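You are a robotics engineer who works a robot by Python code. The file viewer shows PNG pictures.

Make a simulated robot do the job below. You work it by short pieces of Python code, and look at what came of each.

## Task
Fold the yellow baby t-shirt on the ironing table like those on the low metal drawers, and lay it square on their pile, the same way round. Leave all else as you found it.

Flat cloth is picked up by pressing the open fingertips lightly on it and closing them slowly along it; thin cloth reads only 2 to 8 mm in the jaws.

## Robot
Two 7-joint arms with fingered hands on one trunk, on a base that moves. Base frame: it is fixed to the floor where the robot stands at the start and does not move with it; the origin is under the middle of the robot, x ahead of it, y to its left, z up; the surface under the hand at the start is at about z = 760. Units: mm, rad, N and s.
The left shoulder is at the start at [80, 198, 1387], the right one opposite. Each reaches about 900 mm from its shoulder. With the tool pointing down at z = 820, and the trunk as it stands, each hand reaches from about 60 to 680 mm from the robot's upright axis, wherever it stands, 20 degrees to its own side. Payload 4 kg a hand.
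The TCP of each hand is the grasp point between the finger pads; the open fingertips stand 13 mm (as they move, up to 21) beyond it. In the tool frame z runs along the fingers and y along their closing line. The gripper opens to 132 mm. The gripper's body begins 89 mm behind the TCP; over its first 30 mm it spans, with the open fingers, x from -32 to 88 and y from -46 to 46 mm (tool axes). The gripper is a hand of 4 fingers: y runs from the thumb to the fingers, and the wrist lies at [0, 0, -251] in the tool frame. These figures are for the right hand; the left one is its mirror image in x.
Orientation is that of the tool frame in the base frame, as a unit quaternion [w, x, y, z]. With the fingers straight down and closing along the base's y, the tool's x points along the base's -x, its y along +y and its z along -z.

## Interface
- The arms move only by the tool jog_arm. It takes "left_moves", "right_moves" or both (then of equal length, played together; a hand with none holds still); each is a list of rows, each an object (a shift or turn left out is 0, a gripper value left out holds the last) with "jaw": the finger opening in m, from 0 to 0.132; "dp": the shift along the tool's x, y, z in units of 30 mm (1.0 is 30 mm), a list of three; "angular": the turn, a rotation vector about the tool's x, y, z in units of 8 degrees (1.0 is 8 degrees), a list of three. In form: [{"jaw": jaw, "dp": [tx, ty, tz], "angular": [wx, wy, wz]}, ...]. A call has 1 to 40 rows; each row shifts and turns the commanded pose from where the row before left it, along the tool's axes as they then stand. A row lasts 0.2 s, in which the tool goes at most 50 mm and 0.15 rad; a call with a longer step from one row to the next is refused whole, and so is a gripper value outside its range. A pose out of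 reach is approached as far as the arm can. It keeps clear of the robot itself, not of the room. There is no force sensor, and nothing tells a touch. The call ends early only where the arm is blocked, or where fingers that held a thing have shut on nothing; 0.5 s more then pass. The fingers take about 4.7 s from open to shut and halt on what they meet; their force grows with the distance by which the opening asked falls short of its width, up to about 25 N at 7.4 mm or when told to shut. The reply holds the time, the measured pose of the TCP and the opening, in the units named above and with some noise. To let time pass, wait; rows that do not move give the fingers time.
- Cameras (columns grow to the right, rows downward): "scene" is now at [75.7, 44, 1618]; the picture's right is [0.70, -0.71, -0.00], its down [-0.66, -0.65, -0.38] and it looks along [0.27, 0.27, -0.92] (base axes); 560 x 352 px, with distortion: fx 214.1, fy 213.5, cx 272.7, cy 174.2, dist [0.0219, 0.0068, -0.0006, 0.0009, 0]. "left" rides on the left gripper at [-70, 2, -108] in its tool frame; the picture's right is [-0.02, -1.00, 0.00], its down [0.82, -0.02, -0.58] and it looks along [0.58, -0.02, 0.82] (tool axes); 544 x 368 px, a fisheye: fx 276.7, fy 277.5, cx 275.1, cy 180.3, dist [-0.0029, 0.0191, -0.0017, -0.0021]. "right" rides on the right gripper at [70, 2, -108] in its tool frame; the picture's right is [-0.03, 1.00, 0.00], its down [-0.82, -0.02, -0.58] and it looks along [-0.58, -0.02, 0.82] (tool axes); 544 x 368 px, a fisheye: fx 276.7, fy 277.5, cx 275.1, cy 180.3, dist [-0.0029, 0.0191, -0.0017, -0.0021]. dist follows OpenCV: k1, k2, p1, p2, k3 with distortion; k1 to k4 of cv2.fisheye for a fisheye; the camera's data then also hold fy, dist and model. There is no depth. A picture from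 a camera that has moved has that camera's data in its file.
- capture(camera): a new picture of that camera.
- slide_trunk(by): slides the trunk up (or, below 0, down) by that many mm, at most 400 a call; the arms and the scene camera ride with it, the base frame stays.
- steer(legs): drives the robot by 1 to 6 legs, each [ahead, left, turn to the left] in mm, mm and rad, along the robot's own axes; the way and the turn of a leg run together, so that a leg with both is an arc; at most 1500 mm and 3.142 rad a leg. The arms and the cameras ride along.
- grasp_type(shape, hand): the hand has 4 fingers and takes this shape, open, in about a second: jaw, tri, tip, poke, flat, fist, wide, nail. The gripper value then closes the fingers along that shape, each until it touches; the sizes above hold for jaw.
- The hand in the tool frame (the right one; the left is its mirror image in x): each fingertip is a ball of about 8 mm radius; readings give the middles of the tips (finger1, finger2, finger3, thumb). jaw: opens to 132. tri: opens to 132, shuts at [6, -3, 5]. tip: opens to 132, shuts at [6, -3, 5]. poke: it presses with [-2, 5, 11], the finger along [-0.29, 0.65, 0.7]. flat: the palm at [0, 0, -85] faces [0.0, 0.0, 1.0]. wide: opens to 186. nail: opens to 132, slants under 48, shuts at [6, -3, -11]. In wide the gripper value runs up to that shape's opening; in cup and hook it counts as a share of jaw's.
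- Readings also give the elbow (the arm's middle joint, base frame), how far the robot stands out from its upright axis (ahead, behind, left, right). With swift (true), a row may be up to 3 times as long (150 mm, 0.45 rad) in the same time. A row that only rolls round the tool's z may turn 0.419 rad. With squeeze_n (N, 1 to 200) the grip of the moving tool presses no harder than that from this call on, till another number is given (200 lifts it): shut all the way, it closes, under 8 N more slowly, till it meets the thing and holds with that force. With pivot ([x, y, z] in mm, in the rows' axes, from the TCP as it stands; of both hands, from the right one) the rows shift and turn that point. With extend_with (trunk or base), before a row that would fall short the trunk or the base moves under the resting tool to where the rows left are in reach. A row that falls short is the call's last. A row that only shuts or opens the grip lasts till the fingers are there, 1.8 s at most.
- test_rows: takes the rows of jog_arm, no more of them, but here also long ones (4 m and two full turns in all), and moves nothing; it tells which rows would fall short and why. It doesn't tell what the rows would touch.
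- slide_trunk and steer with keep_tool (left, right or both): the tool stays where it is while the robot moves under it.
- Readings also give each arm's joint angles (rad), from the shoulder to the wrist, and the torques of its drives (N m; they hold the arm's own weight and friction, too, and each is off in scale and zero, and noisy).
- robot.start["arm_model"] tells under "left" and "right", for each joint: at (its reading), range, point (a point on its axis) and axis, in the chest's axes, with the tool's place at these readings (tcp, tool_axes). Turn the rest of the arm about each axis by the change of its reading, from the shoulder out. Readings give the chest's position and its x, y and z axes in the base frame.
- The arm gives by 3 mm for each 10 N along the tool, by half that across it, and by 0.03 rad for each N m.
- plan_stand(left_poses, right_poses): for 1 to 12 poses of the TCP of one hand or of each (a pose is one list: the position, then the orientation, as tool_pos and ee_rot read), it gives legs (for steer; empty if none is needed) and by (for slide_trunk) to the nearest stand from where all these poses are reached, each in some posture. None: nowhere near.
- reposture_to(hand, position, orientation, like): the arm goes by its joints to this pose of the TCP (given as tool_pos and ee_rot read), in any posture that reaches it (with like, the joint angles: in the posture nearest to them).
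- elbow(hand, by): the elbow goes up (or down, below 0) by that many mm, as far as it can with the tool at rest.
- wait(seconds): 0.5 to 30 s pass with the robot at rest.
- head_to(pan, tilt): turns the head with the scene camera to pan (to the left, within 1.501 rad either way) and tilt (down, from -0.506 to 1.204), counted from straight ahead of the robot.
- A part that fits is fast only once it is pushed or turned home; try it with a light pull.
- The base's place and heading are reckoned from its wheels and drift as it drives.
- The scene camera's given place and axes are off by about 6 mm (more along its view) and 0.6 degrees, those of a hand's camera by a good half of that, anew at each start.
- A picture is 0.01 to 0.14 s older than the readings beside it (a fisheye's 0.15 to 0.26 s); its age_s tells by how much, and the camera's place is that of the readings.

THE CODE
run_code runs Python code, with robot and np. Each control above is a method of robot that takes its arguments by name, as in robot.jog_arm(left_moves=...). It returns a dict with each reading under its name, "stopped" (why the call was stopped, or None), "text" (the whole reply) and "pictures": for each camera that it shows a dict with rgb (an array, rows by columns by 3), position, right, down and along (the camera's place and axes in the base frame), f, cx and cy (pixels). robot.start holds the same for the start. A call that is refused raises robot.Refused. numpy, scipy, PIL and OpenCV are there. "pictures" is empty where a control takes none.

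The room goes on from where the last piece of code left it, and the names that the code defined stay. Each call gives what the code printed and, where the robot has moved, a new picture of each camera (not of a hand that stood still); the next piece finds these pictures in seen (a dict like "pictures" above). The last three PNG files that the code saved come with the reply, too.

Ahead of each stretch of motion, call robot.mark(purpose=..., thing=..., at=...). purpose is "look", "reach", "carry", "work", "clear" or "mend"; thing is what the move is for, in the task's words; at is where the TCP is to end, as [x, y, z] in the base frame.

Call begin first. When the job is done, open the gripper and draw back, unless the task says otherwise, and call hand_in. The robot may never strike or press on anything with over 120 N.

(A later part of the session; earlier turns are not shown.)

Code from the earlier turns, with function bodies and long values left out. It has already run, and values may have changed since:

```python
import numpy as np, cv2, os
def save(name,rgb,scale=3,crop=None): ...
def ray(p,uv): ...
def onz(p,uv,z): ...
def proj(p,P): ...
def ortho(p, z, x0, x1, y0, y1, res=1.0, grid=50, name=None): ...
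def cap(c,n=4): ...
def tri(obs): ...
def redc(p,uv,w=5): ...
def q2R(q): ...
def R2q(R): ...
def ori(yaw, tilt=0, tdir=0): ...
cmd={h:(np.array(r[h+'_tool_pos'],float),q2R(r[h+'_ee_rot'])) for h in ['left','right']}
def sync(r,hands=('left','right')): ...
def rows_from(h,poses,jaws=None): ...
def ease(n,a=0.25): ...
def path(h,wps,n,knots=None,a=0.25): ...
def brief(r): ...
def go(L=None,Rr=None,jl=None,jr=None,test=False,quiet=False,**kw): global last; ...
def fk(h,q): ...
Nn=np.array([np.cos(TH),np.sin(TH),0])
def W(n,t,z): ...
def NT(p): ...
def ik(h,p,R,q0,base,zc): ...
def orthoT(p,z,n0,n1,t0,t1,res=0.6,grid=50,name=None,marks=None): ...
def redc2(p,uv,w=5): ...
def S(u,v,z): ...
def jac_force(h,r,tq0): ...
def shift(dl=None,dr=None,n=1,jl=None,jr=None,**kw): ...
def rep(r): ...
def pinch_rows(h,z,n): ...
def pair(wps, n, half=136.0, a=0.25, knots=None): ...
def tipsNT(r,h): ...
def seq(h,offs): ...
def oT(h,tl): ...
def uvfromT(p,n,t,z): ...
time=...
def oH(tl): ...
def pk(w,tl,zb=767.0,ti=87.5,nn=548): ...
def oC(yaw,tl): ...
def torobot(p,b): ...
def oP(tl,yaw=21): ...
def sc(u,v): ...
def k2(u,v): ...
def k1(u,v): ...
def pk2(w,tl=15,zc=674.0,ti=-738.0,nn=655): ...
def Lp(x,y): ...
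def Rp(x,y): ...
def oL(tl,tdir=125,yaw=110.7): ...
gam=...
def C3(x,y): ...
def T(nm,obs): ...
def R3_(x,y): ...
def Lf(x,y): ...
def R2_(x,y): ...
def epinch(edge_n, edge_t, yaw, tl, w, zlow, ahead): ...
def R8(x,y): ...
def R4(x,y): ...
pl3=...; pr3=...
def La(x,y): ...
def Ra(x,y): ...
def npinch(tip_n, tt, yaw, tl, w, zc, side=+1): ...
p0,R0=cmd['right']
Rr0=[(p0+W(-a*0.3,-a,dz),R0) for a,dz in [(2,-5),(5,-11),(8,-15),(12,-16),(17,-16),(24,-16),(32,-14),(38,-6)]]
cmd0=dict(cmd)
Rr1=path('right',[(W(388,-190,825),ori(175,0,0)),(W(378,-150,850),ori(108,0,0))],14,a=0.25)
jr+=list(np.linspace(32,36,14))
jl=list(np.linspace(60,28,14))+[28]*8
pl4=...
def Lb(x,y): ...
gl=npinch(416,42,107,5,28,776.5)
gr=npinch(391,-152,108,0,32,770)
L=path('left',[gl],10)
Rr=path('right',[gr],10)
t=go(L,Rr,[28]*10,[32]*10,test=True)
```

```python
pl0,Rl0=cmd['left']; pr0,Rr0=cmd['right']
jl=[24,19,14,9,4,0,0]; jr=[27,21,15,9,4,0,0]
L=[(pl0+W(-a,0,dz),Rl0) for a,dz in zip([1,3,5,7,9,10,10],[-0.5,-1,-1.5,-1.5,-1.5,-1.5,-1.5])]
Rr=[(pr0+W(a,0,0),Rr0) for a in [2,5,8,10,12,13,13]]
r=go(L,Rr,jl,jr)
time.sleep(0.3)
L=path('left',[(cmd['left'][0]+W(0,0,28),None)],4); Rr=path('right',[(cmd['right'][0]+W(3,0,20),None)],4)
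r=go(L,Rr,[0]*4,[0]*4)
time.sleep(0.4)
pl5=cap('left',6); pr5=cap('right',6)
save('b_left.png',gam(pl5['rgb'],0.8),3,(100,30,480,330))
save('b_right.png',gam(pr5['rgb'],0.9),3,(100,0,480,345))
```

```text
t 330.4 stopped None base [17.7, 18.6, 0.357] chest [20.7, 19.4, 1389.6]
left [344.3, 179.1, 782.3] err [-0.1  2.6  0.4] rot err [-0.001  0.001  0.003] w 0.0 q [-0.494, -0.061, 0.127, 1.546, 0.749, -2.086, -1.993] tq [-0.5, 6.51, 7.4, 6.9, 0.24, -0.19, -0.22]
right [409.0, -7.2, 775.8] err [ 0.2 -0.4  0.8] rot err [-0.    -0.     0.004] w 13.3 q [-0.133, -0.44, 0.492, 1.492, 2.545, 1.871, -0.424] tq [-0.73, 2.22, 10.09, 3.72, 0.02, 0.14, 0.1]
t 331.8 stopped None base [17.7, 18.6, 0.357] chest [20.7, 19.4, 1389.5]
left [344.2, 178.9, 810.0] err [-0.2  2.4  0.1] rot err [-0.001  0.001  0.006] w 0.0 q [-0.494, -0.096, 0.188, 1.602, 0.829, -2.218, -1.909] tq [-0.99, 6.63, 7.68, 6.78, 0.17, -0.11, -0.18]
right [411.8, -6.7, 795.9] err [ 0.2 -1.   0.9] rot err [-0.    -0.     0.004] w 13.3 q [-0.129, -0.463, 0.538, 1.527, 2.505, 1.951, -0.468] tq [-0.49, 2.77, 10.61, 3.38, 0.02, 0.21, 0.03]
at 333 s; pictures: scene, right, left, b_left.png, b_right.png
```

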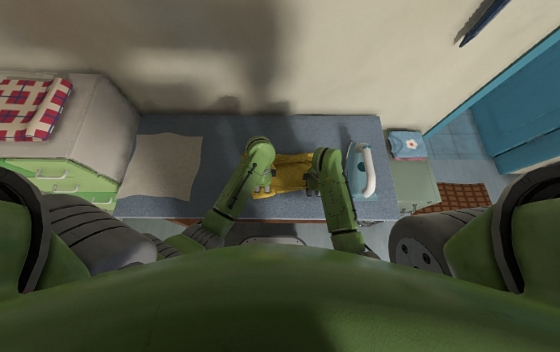

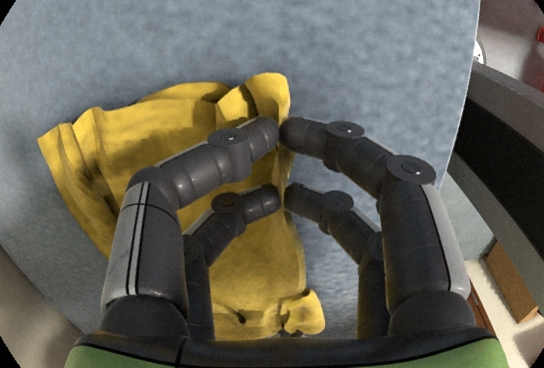

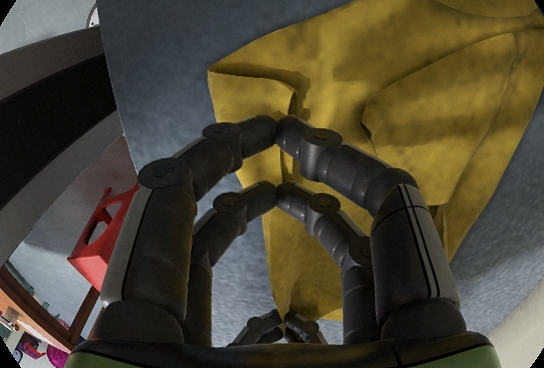

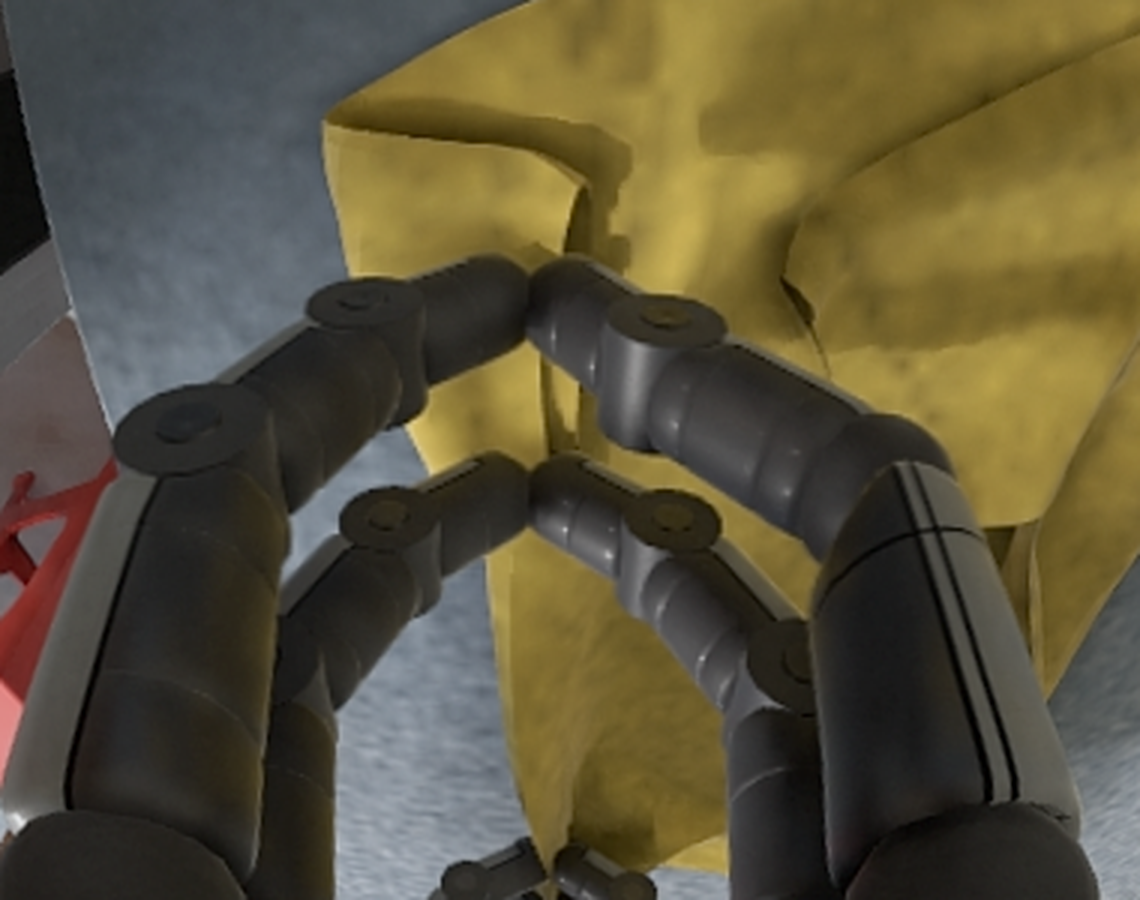

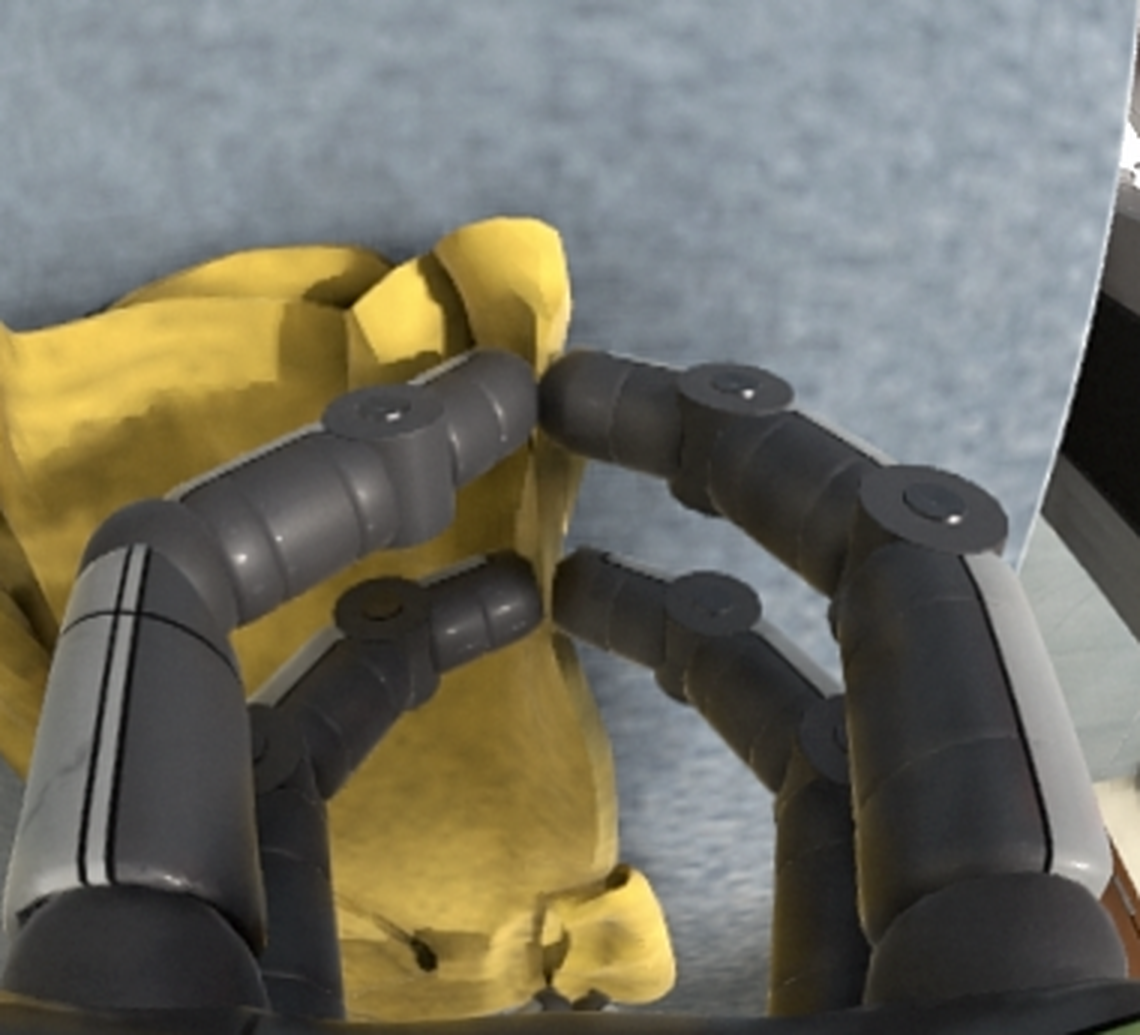

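```python
for nm,uv in [('top corner',Lb(585,185)),('edge mid',Lb(547,400)),('low layer',Lb(578,400)),('fold corner',Lb(325,122))]:
    print(nm,NT(onz(pl5,uv,770)).round(0))
gl=npinch(416,42,107,2,28,772.5)
robot.mark(purpose="mend",thing="yellow baby t-shirt",at=[float(x) for x in gl[0]])
L=path('left',[(gl[0]+np.array([0,0,16]),gl[1]),gl],9)
jl=[12,18,24,28]+[28]*5
r=go(L,None,jl,None)
print(tipsNT(r,'left').round(1))
time.sleep(0.4)
pl5=cap('left',6); save('b_left0.png',gam(pl5['rgb'],0.8),3,(100,30,480,330))
```

```text
top corner [[393.  70.]]
edge mid [[385.  23.]]
low layer [[392.  24.]]
fold corner [[346.  83.]]
t 334.9 stopped None base [17.7, 18.6, 0.357] chest [20.6, 19.4, 1389.6]
left [353.6, 182.6, 778.6] err [0.2 2.6 0.3] rot err [0.003 0.004 0.004] w 27.8 q [-0.499, -0.065, 0.12, 1.548, 0.679, -2.009, -2.033] tq [-0.97, 6.71, 7.25, 6.9, 0.09, 0.05, -0.26]
right [411.8, -6.7, 795.7] err [ 0.2 -1.   0.7] rot err [-0.    -0.     0.004] w 13.3 q [-0.129, -0.461, 0.536, 1.525, 2.505, 1.951, -0.468] tq [-0.56, 2.88, 10.39, 3.56, -0.03, 0.24, 0.02]
[[373.8  65.1 773.7]
 [371.6  29.  774. ]
 [416.4  26.2 771.6]
 [418.2  63.  773.3]]
at 335 s; pictures: scene, left, b_left0.png
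```

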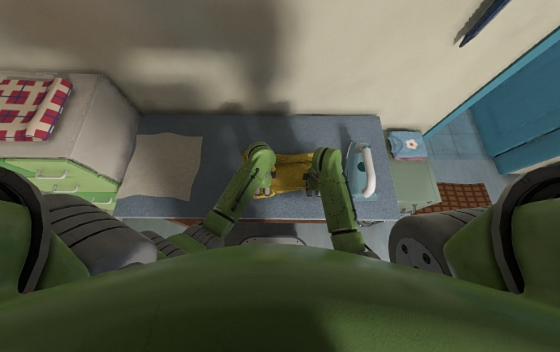

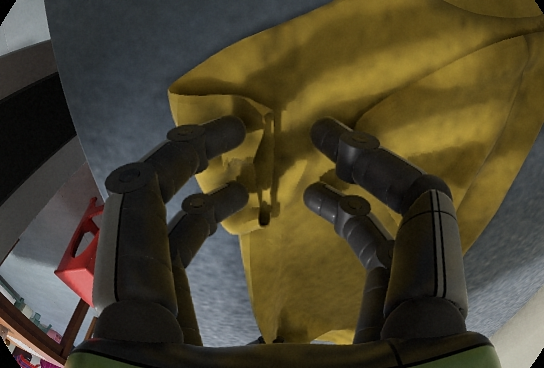

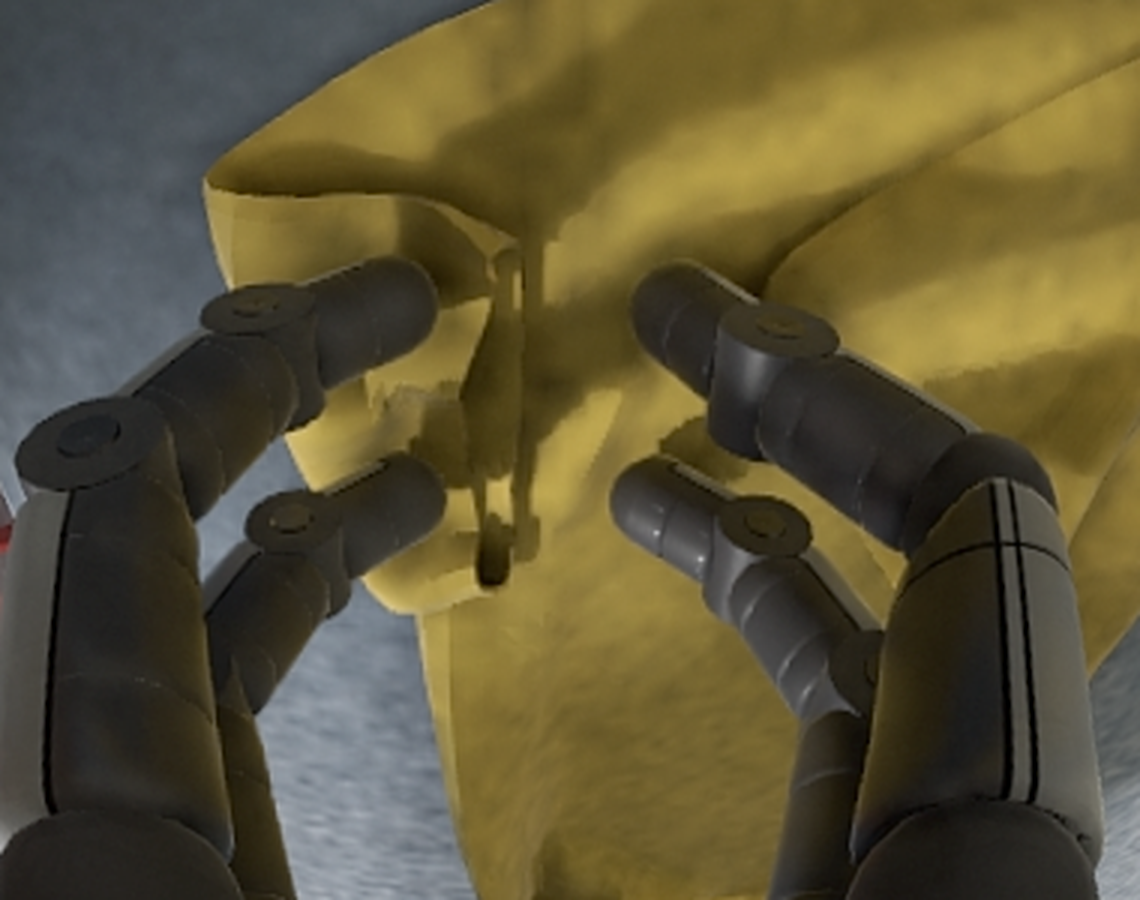

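```python
g2=npinch(407,42,107,2,27,770.5)
p0,R0=cmd['left']
L=[(p0+W(-1,0,5),R0),(g2[0]+W(1,0,7),R0),(g2[0]+W(0,0,3),R0),g2,g2]
jl=[28]*5
L+=[(g2[0]+W(-a,0,0),g2[1]) for a in [2,4,6,8,10,11,11]]; jl+=[23,18,13,8,3,0,0]
r=go(L,None,jl,None)
print(tipsNT(r,'left').round(1))
time.sleep(0.3)
pl5=cap('left',4); save('b_left0.png',gam(pl5['rgb'],0.8),3,(100,30,480,330))
L=path('left',[(cmd['left'][0]+W(3,0,28),None)],4)
r=go(L,None,[0]*4,None)
time.sleep(0.4)
pl5=cap('left',6); pr5=cap('right',6)
save('b_left.png',gam(pl5['rgb'],0.8),3,(100,30,480,330))
save('b_right.png',gam(pr5['rgb'],0.9),6,(200,220,380,345))
```

```text
t 337.7 stopped None base [17.7, 18.6, 0.357] chest [20.6, 19.3, 1389.6]
left [334.9, 175.7, 776.2] err [-0.3  2.7 -0. ] rot err [0.003 0.004 0.004] w 11.8 q [-0.527, -0.12, 0.127, 1.592, 0.675, -2.0, -2.009] tq [-0.59, 5.13, 6.83, 6.56, 0.15, -0.2, -0.22]
right [411.7, -6.8, 795.7] err [ 0.1 -1.1  0.7] rot err [-0.    -0.     0.004] w 13.3 q [-0.129, -0.461, 0.536, 1.525, 2.505, 1.951, -0.468] tq [-0.9, 2.66, 10.2, 4.05, -0.03, 0.2, 0.0]
[[368.5  64.6 774.4]
 [366.5  29.1 774.6]
 [382.1  27.1 773.6]
 [383.9  63.4 773.1]]
t 339.1 stopped None base [17.7, 18.6, 0.357] chest [20.7, 19.4, 1389.5]
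left [337.5, 177.0, 804.3] err [-0.5  2.9  0.1] rot err [0.003 0.004 0.004] w 11.1 q [-0.524, -0.147, 0.185, 1.646, 0.749, -2.129, -1.941] tq [-0.23, 5.47, 7.77, 7.33, 0.24, -0.16, -0.2]
right [411.8, -6.7, 795.7] err [ 0.2 -1.   0.7] rot err [-0.    -0.     0.004] w 13.3 q [-0.129, -0.461, 0.536, 1.525, 2.505, 1.951, -0.468] tq [-0.74, 3.15, 10.66, 4.05, 0.02, 0.2, 0.11]
at 340 s; pictures: scene, left, b_left0.png, b_left.png, b_right.png
```

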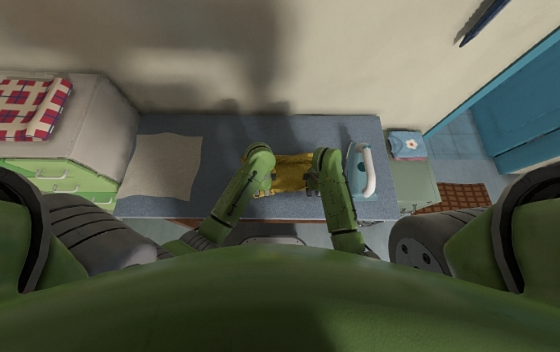

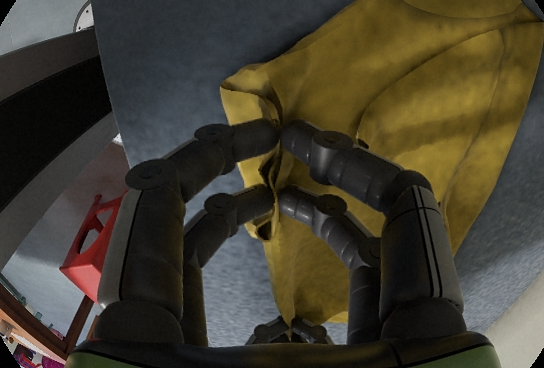

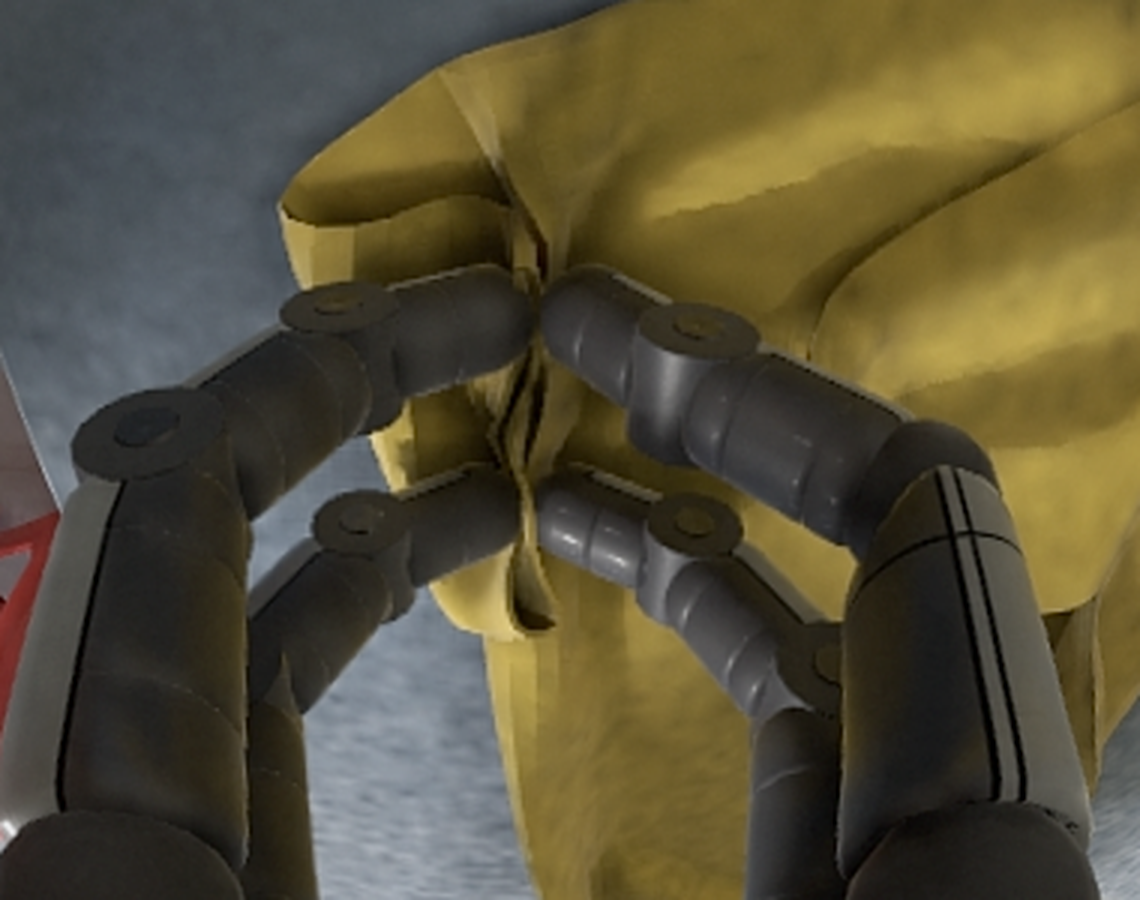

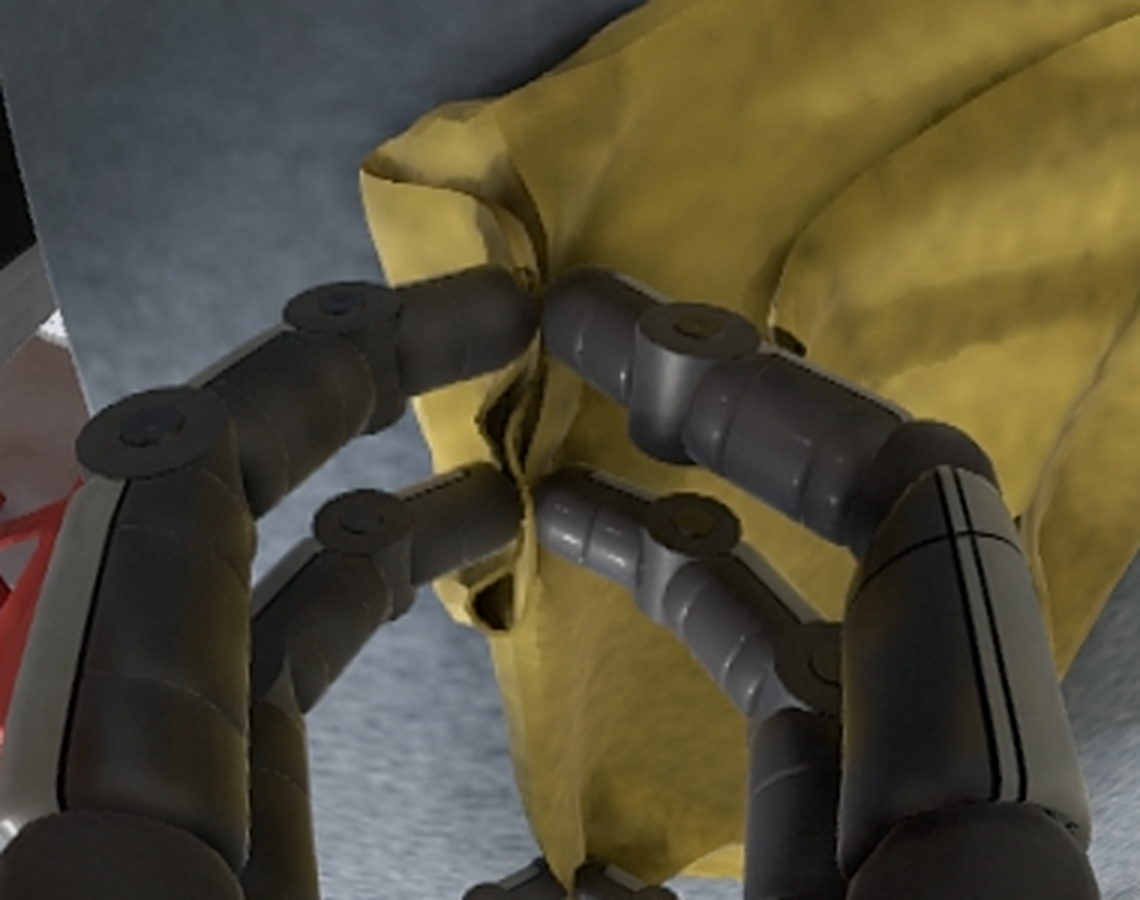

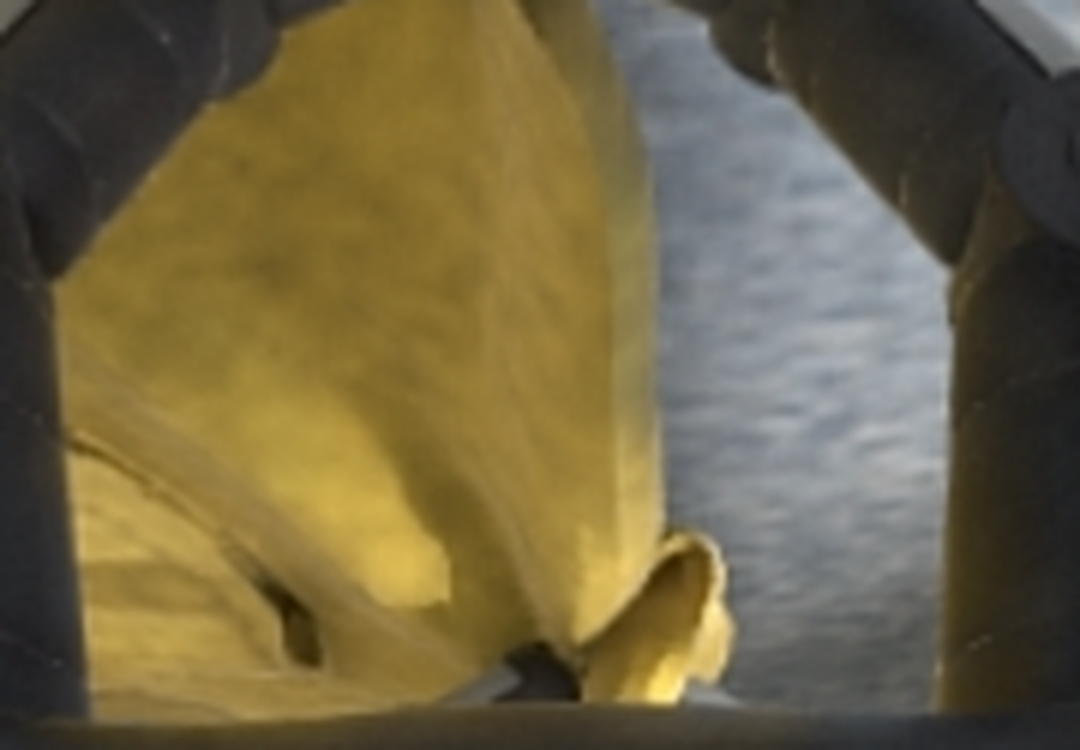

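```python
robot.mark(purpose="mend",thing="yellow baby t-shirt",at=[float(x) for x in npinch(392,42,107,1.5,80,768.5)[0]])
L=path('left',[npinch(391,42,107,2,4,769.5)],4); jl=[0]*4
ws=[12,18,24,30,36,42,48,54,60,66,72,78,84,84]
L+=[npinch(392,42,107,2.0 if w<50 else 1.2,w,768.5) for w in ws]; jl+=ws
t=go(L,None,jl,None,test=True)
if 'every row is in reach' in t['text']:
    r=go(L,None,jl,None)
    print(tipsNT(r,'left').round(1))
    time.sleep(0.5)
    pl5=cap('left',6); pr5=cap('right',6)
    save('b_left.png',gam(pl5['rgb'],0.8),3,(100,30,480,330))
    save('b_right.png',gam(pr5['rgb'],0.9),6,(200,220,380,345))
```

```text
left_moves 18 max step 9.4 max turn 0.014
every row is in reach
left fingertips at the last pose, as now bent (base frame): [[292.0, 180.0, 772.0], [302.0, 146.0, 771.0], [316.0, 150.0, 771.0], [306.0, 185.0, 771.0]]
t 343.9 stopped None base [17.7, 18.6, 0.357] chest [19.9, 19.2, 1389.5]
left [303.2, 165.8, 775.4] err [-0.9  2.5  0.9] rot err [ 0.004 -0.006  0.004] w 88.8 q [-0.588, -0.23, 0.145, 1.681, 0.648, -1.963, -1.969] tq [-0.3, 3.16, 5.65, 6.18, 0.02, -0.05, -0.24]
right [411.3, -6.8, 795.9] err [-0.3 -1.1  0.9] rot err [-0.    -0.     0.004] w 13.3 q [-0.129, -0.461, 0.536, 1.525, 2.505, 1.951, -0.468] tq [-1.23, 2.54, 10.17, 3.8, 0.01, 0.21, 0.02]
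[[291.1  68.4 771.3]
 [291.3  32.5 771.4]
 [398.2  26.8 769.6]
 [396.8  62.1 769.9]]
at 345 s; pictures: scene, left, b_left.png, b_right.png
```

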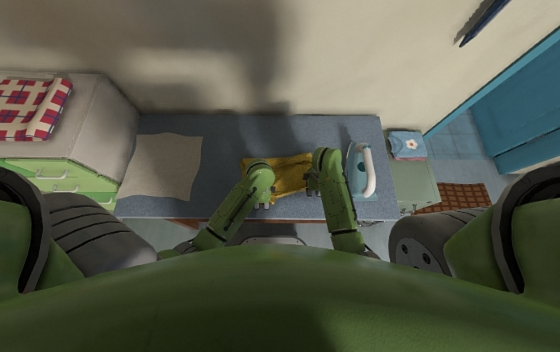

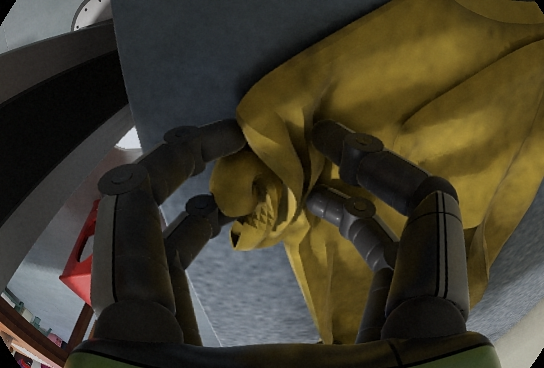

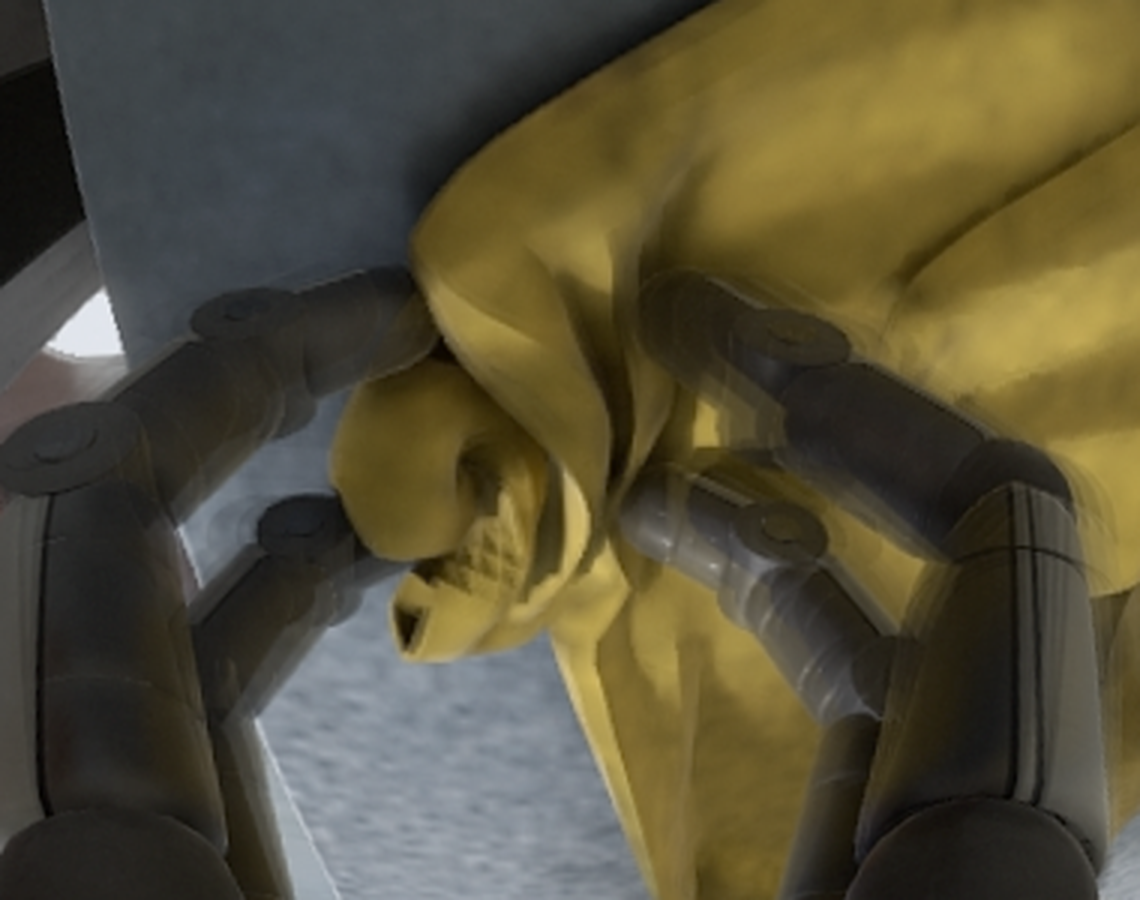

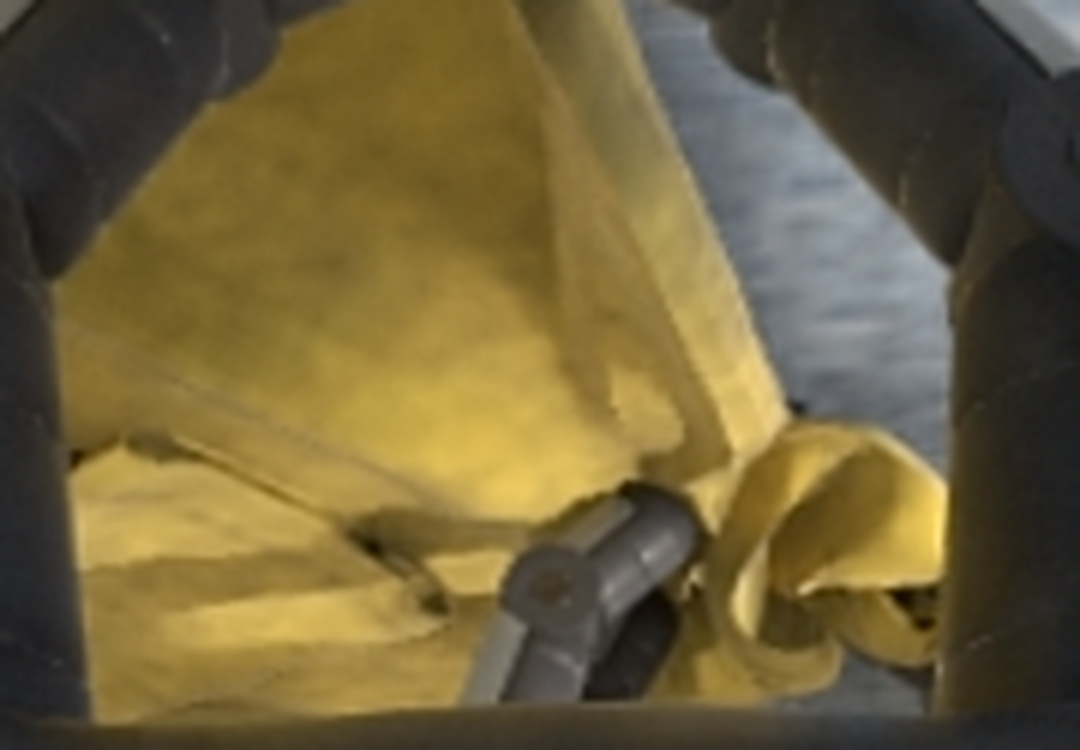

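```python
print(r['text'])
r2=robot.wait(seconds=0.5); brief(r2); print(r2['left_fingertips'])
pl5=cap('left',4); save('b_left.png',gam(pl5['rgb'],0.8),3,(100,30,480,330))
ps=cap('scene',6); save('b_scene.png',gam(ps['rgb']),6,(200,110,380,230))
```

```text
clock: 343.9
left_tool_pos: [303.2, 165.8, 775.4]
left_ee_rot: [0.005, 0.805, -0.593, -0.005]
left_width: 88.8
left_shape: jaw
left_fingertips: [[-17.3, 52.2, 4.9], [18.5, 49.8, 4.7], [17.7, -57.2, 5.0], [-17.4, -53.7, 4.8]]
left_joint angles: [-0.588, -0.23, 0.145, 1.681, 0.648, -1.963, -1.969]
left_joint torques: [-0.3, 3.16, 5.65, 6.18, 0.02, -0.05, -0.24]
left_elbow: [8.0, 236.0, 1056.0]
right_tool_pos: [411.3, -6.8, 795.9]
right_ee_rot: [0.0, 0.81, -0.586, 0.0]
right_width: 13.3
right_shape: jaw
right_fingertips: [[18.1, 6.0, 0.9], [-18.1, 6.8, 1.3], [-18.6, -6.8, 2.0], [18.1, -7.8, 2.6]]
right_joint angles: [-0.129, -0.461, 0.536, 1.525, 2.505, 1.951, -0.468]
right_joint torques: [-1.23, 2.54, 10.17, 3.8, 0.01, 0.21, 0.02]
right_elbow: [140.0, -150.0, 1075.0]
left joints allow a turn about the tool's z of: [1.047, -4.887]
trunk travel left (down, up): [-799.0, 41.0]
robot x, y, heading: [17.7, 18.6, 0.357]
stands out: [420.0, 280.0, 290.0, 280.0]
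chest position: [19.9, 19.2, 1389.5]
chest axes: [[0.9367, 0.3503, -0.0006], [-0.3503, 0.9367, 0.0002], [0.0006, 0.0, 1.0]]
head pan, tilt: [-0.002, 1.199]
t 345.4 stopped None base [17.7, 18.6, 0.357] chest [20.2, 19.3, 1389.6]
left [304.1, 165.5, 775.5] err [-0.   2.2  1. ] rot err [ 0.    -0.001  0.004] w 31.1 q [-0.585, -0.225, 0.145, 1.676, 0.654, -1.969, -1.969] tq [-0.75, 2.66, 5.9, 6.3, 0.26, -0.13, -0.18]
right [411.5, -6.8, 795.9] err [-0.1 -1.1  0.9] rot err [-0.    -0.     0.004] w 13.3 q [-0.129, -0.461, 0.536, 1.525, 2.505, 1.951, -0.468] tq [-0.77, 2.7, 9.92, 3.53, -0.01, 0.2, 0.1]
[[-18.3, 23.8, 4.6], [16.9, 20.3, 5.4], [17.9, -25.2, 4.5], [-18.5, -21.0, 5.3]]
at 345 s; pictures: scene, b_left.png, b_scene.png
```

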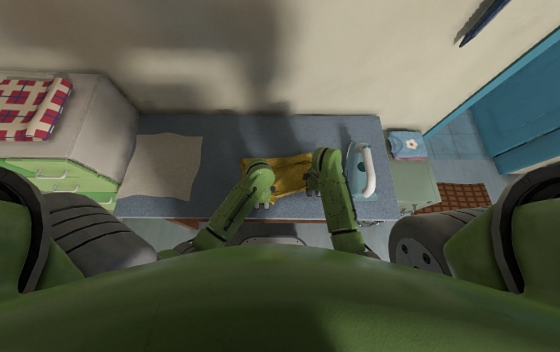

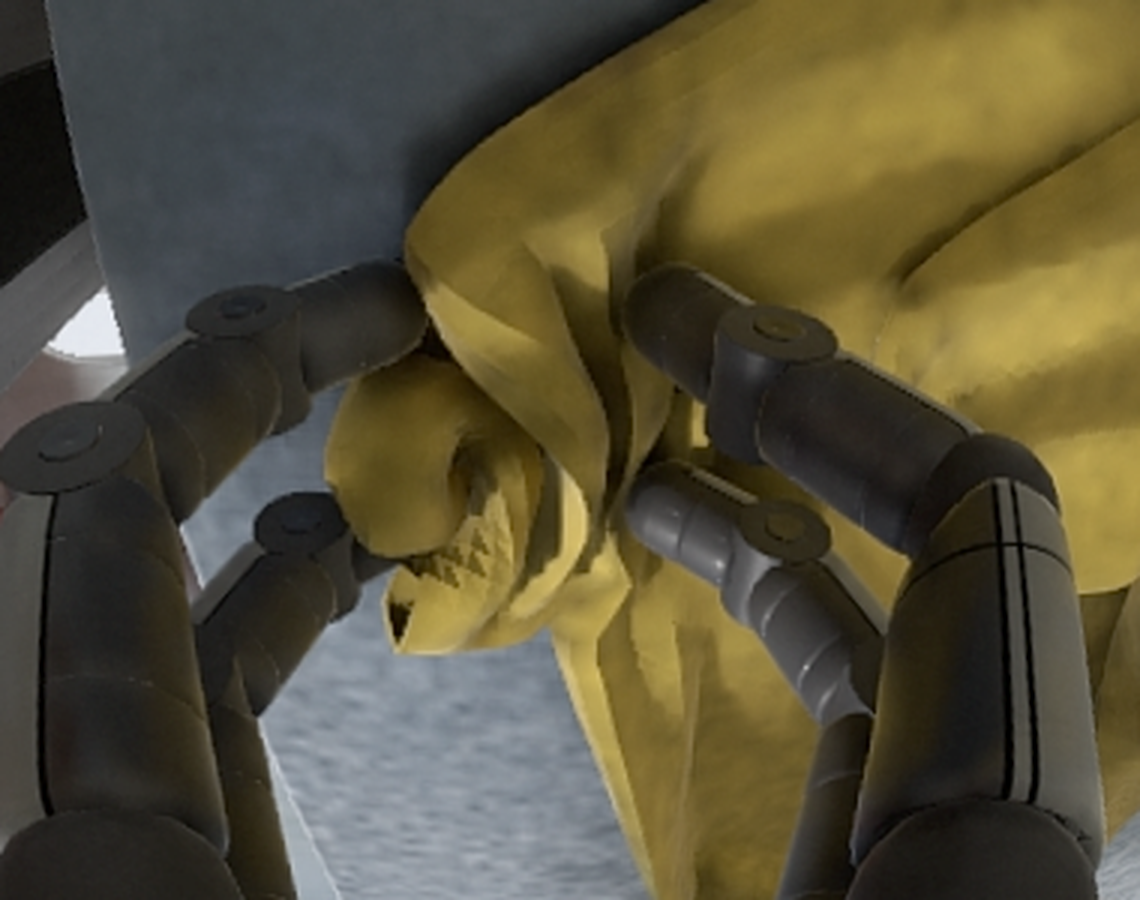

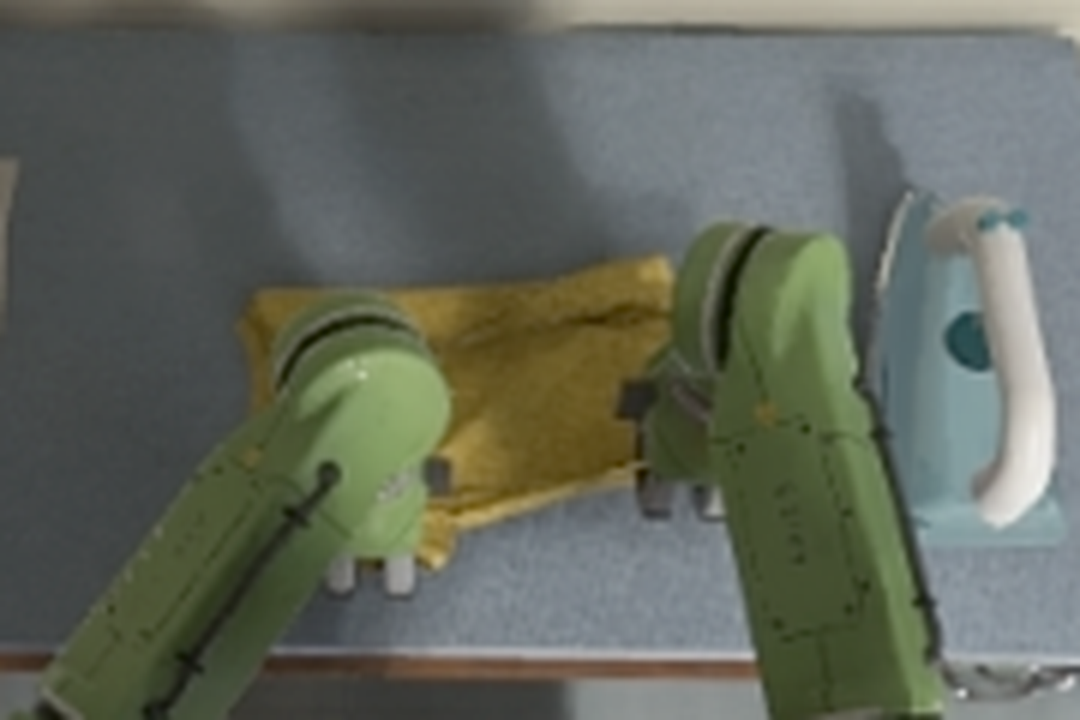

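```python
p0,R0=cmd['left']
L=[(p0+W(a,0,0.5),R0) for a in [1,2,3,4,5,6,6]]; jl=[37,43,49,55,61,66,66]
L+=[(p0+W(a,0,dz),R0) for a,dz in [(5,6),(2,16),(-3,28),(-8,40),(-12,48),(-14,52)]]; jl+=[66,66,60,54,48,42]
r=go(L,None,jl,None)
time.sleep(0.6)
pl5=cap('left',6); pr5=cap('right',6)
save('b_left.png',gam(pl5['rgb'],0.7),3,(100,30,480,330))
save('b_right.png',gam(pr5['rgb'],0.9),6,(200,220,380,345))
pg=dict(pl5); pg['rgb']=gam(pl5['rgb'],0.7)
_=orthoT(pg,766,280,560,-120,180,res=0.3,grid=20,name='b_ol.png')
```

```text
t 349.0 stopped None base [17.7, 18.6, 0.357] chest [20.2, 19.4, 1389.5]
left [291.2, 160.7, 826.0] err [ 0.2  2.4 -0.5] rot err [0.    0.002 0.004] w 42.2 q [-0.611, -0.319, 0.258, 1.805, 0.787, -2.199, -1.81] tq [-0.24, 3.78, 6.67, 6.86, 0.13, -0.05, -0.25]
right [411.5, -6.7, 795.8] err [-0.1 -1.   0.8] rot err [-0.    -0.     0.004] w 13.3 q [-0.129, -0.461, 0.536, 1.525, 2.505, 1.951, -0.468] tq [-0.35, 2.89, 10.71, 4.03, 0.0, 0.12, 0.06]
at 349 s; pictures: scene, left, b_left.png, b_right.png, b_ol.png
```

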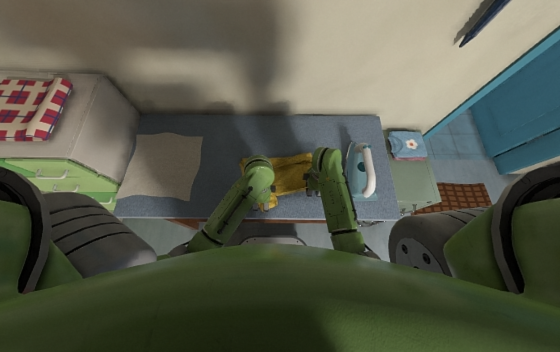

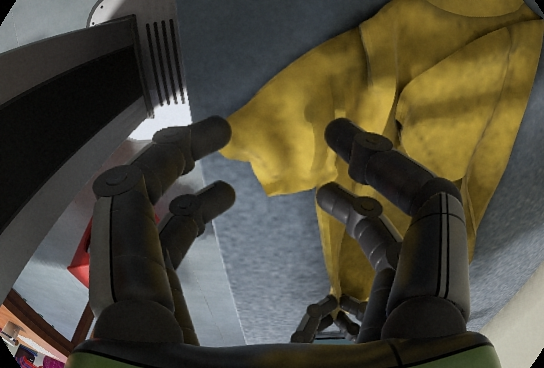

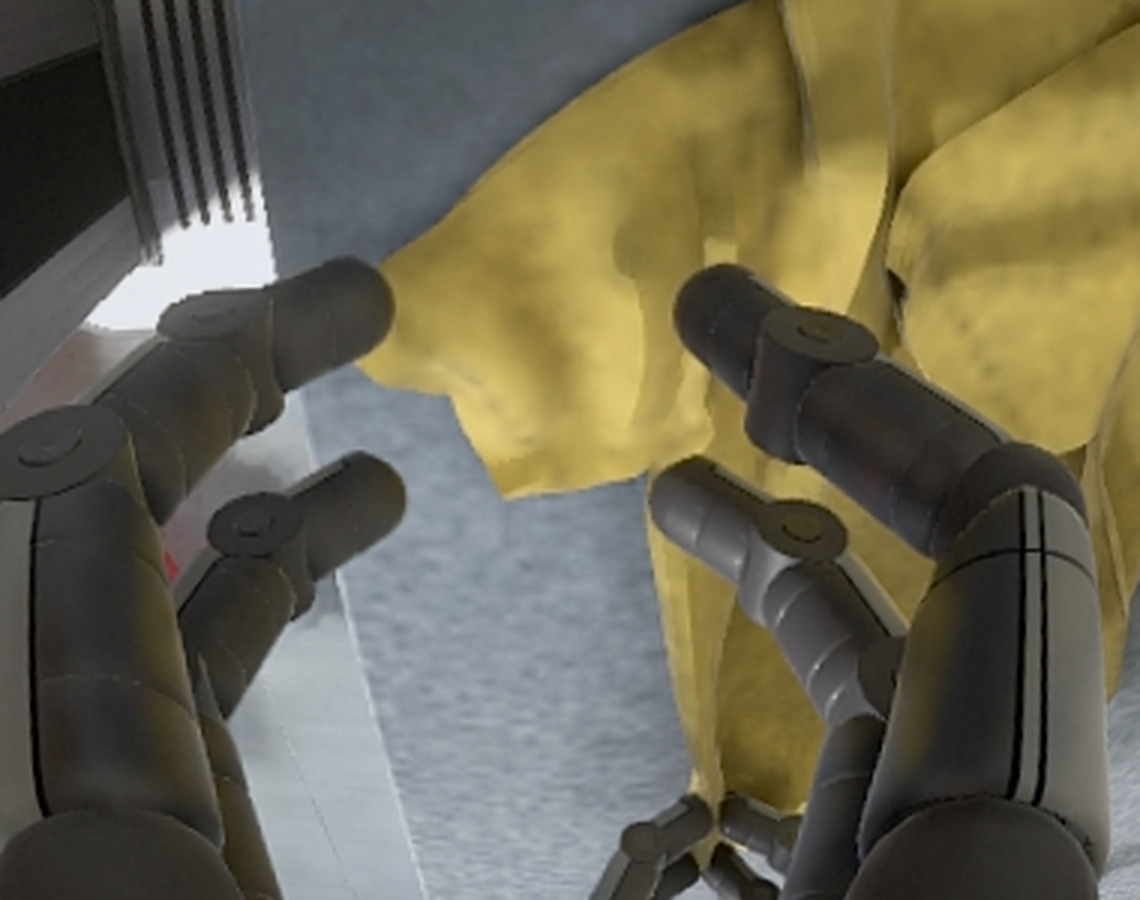

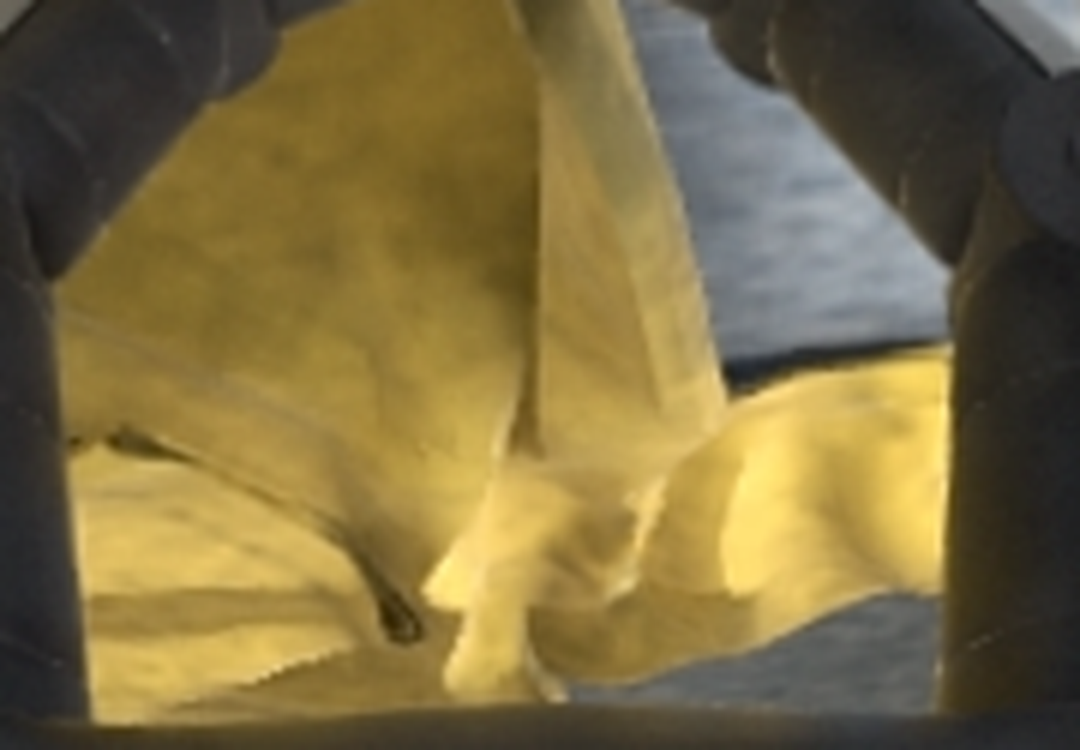

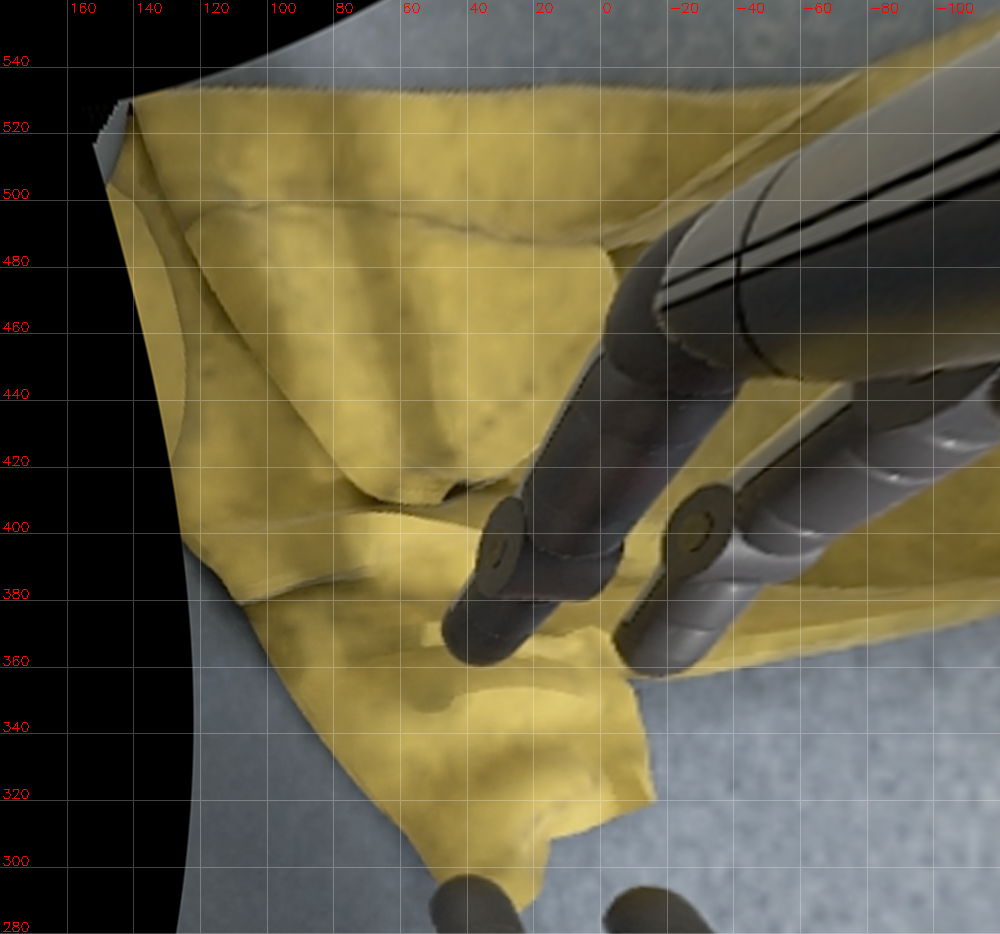

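```python
def gpinch(edge,inward_deg,w,zc,out=13,tl=0):
    # edge (n,t); inward_deg: direction into the cloth, from +n toward +t; outer pair stands 'out' mm outside
    a=np.radians(inward_deg); d=W(np.cos(a),np.sin(a),0)
    R=ori(110.7+inward_deg,tl,20.7+inward_deg); y=R.apply([0,1,0]); z=R.apply([0,0,1])
    if y@d<0: y=-y
    return W(edge[0],edge[1],zc)-d*out+y*(w/2+8)-z*5,R,d
p,R,d=gpinch((303,14),30,30,769.5,out=13)
print(NT(p),p[2])
robot.mark(purpose="mend",thing="yellow baby t-shirt",at=[float(x) for x in p])
L=path('left',[(p+np.array([0,0,22]),R),(p,R)],9); jl=list(np.linspace(42,30,5))+[30]*4
t=go(L,None,jl,None,test=True)
if 'every row is in reach' in t['text']:
    r=go(L,None,jl,None); print(tipsNT(r,'left').round(1))
    time.sleep(0.5)
    pl5=cap('left',6); save('b_left0.png',gam(pl5['rgb'],0.7),3,(100,30,480,330))
```

```text
[311.66025404  19.        ] 774.5
left_moves 9 max step 14.3 max turn 0.094
every row is in reach
left fingertips at the last pose, as now bent (base frame): [[252.0, 119.0, 769.0], [280.0, 96.0, 769.0], [317.0, 141.0, 769.0], [289.0, 164.0, 769.0]]
t 351.2 stopped None base [17.7, 18.6, 0.357] chest [19.9, 19.3, 1389.7]
left [285.1, 129.9, 775.5] err [0.3 2.  1. ] rot err [ 0.002 -0.005  0.001] w 29.2 q [-0.738, -0.297, 0.215, 1.669, 0.62, -1.927, -1.253] tq [-1.21, 2.43, 5.43, 5.97, 0.38, 0.2, -0.21]
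right [411.4, -6.8, 796.0] err [-0.2 -1.1  1. ] rot err [ 0.    -0.003  0.004] w 13.3 q [-0.129, -0.461, 0.536, 1.525, 2.505, 1.951, -0.468] tq [-0.74, 3.35, 10.11, 3.56, 0.03, 0.17, 0.09]
[[283.4  24.9 770.3]
 [301.4  -5.8 771.1]
 [341.2  16.2 770.4]
 [322.3  46.9 770.8]]
at 351 s; pictures: scene, left, b_left0.png
```

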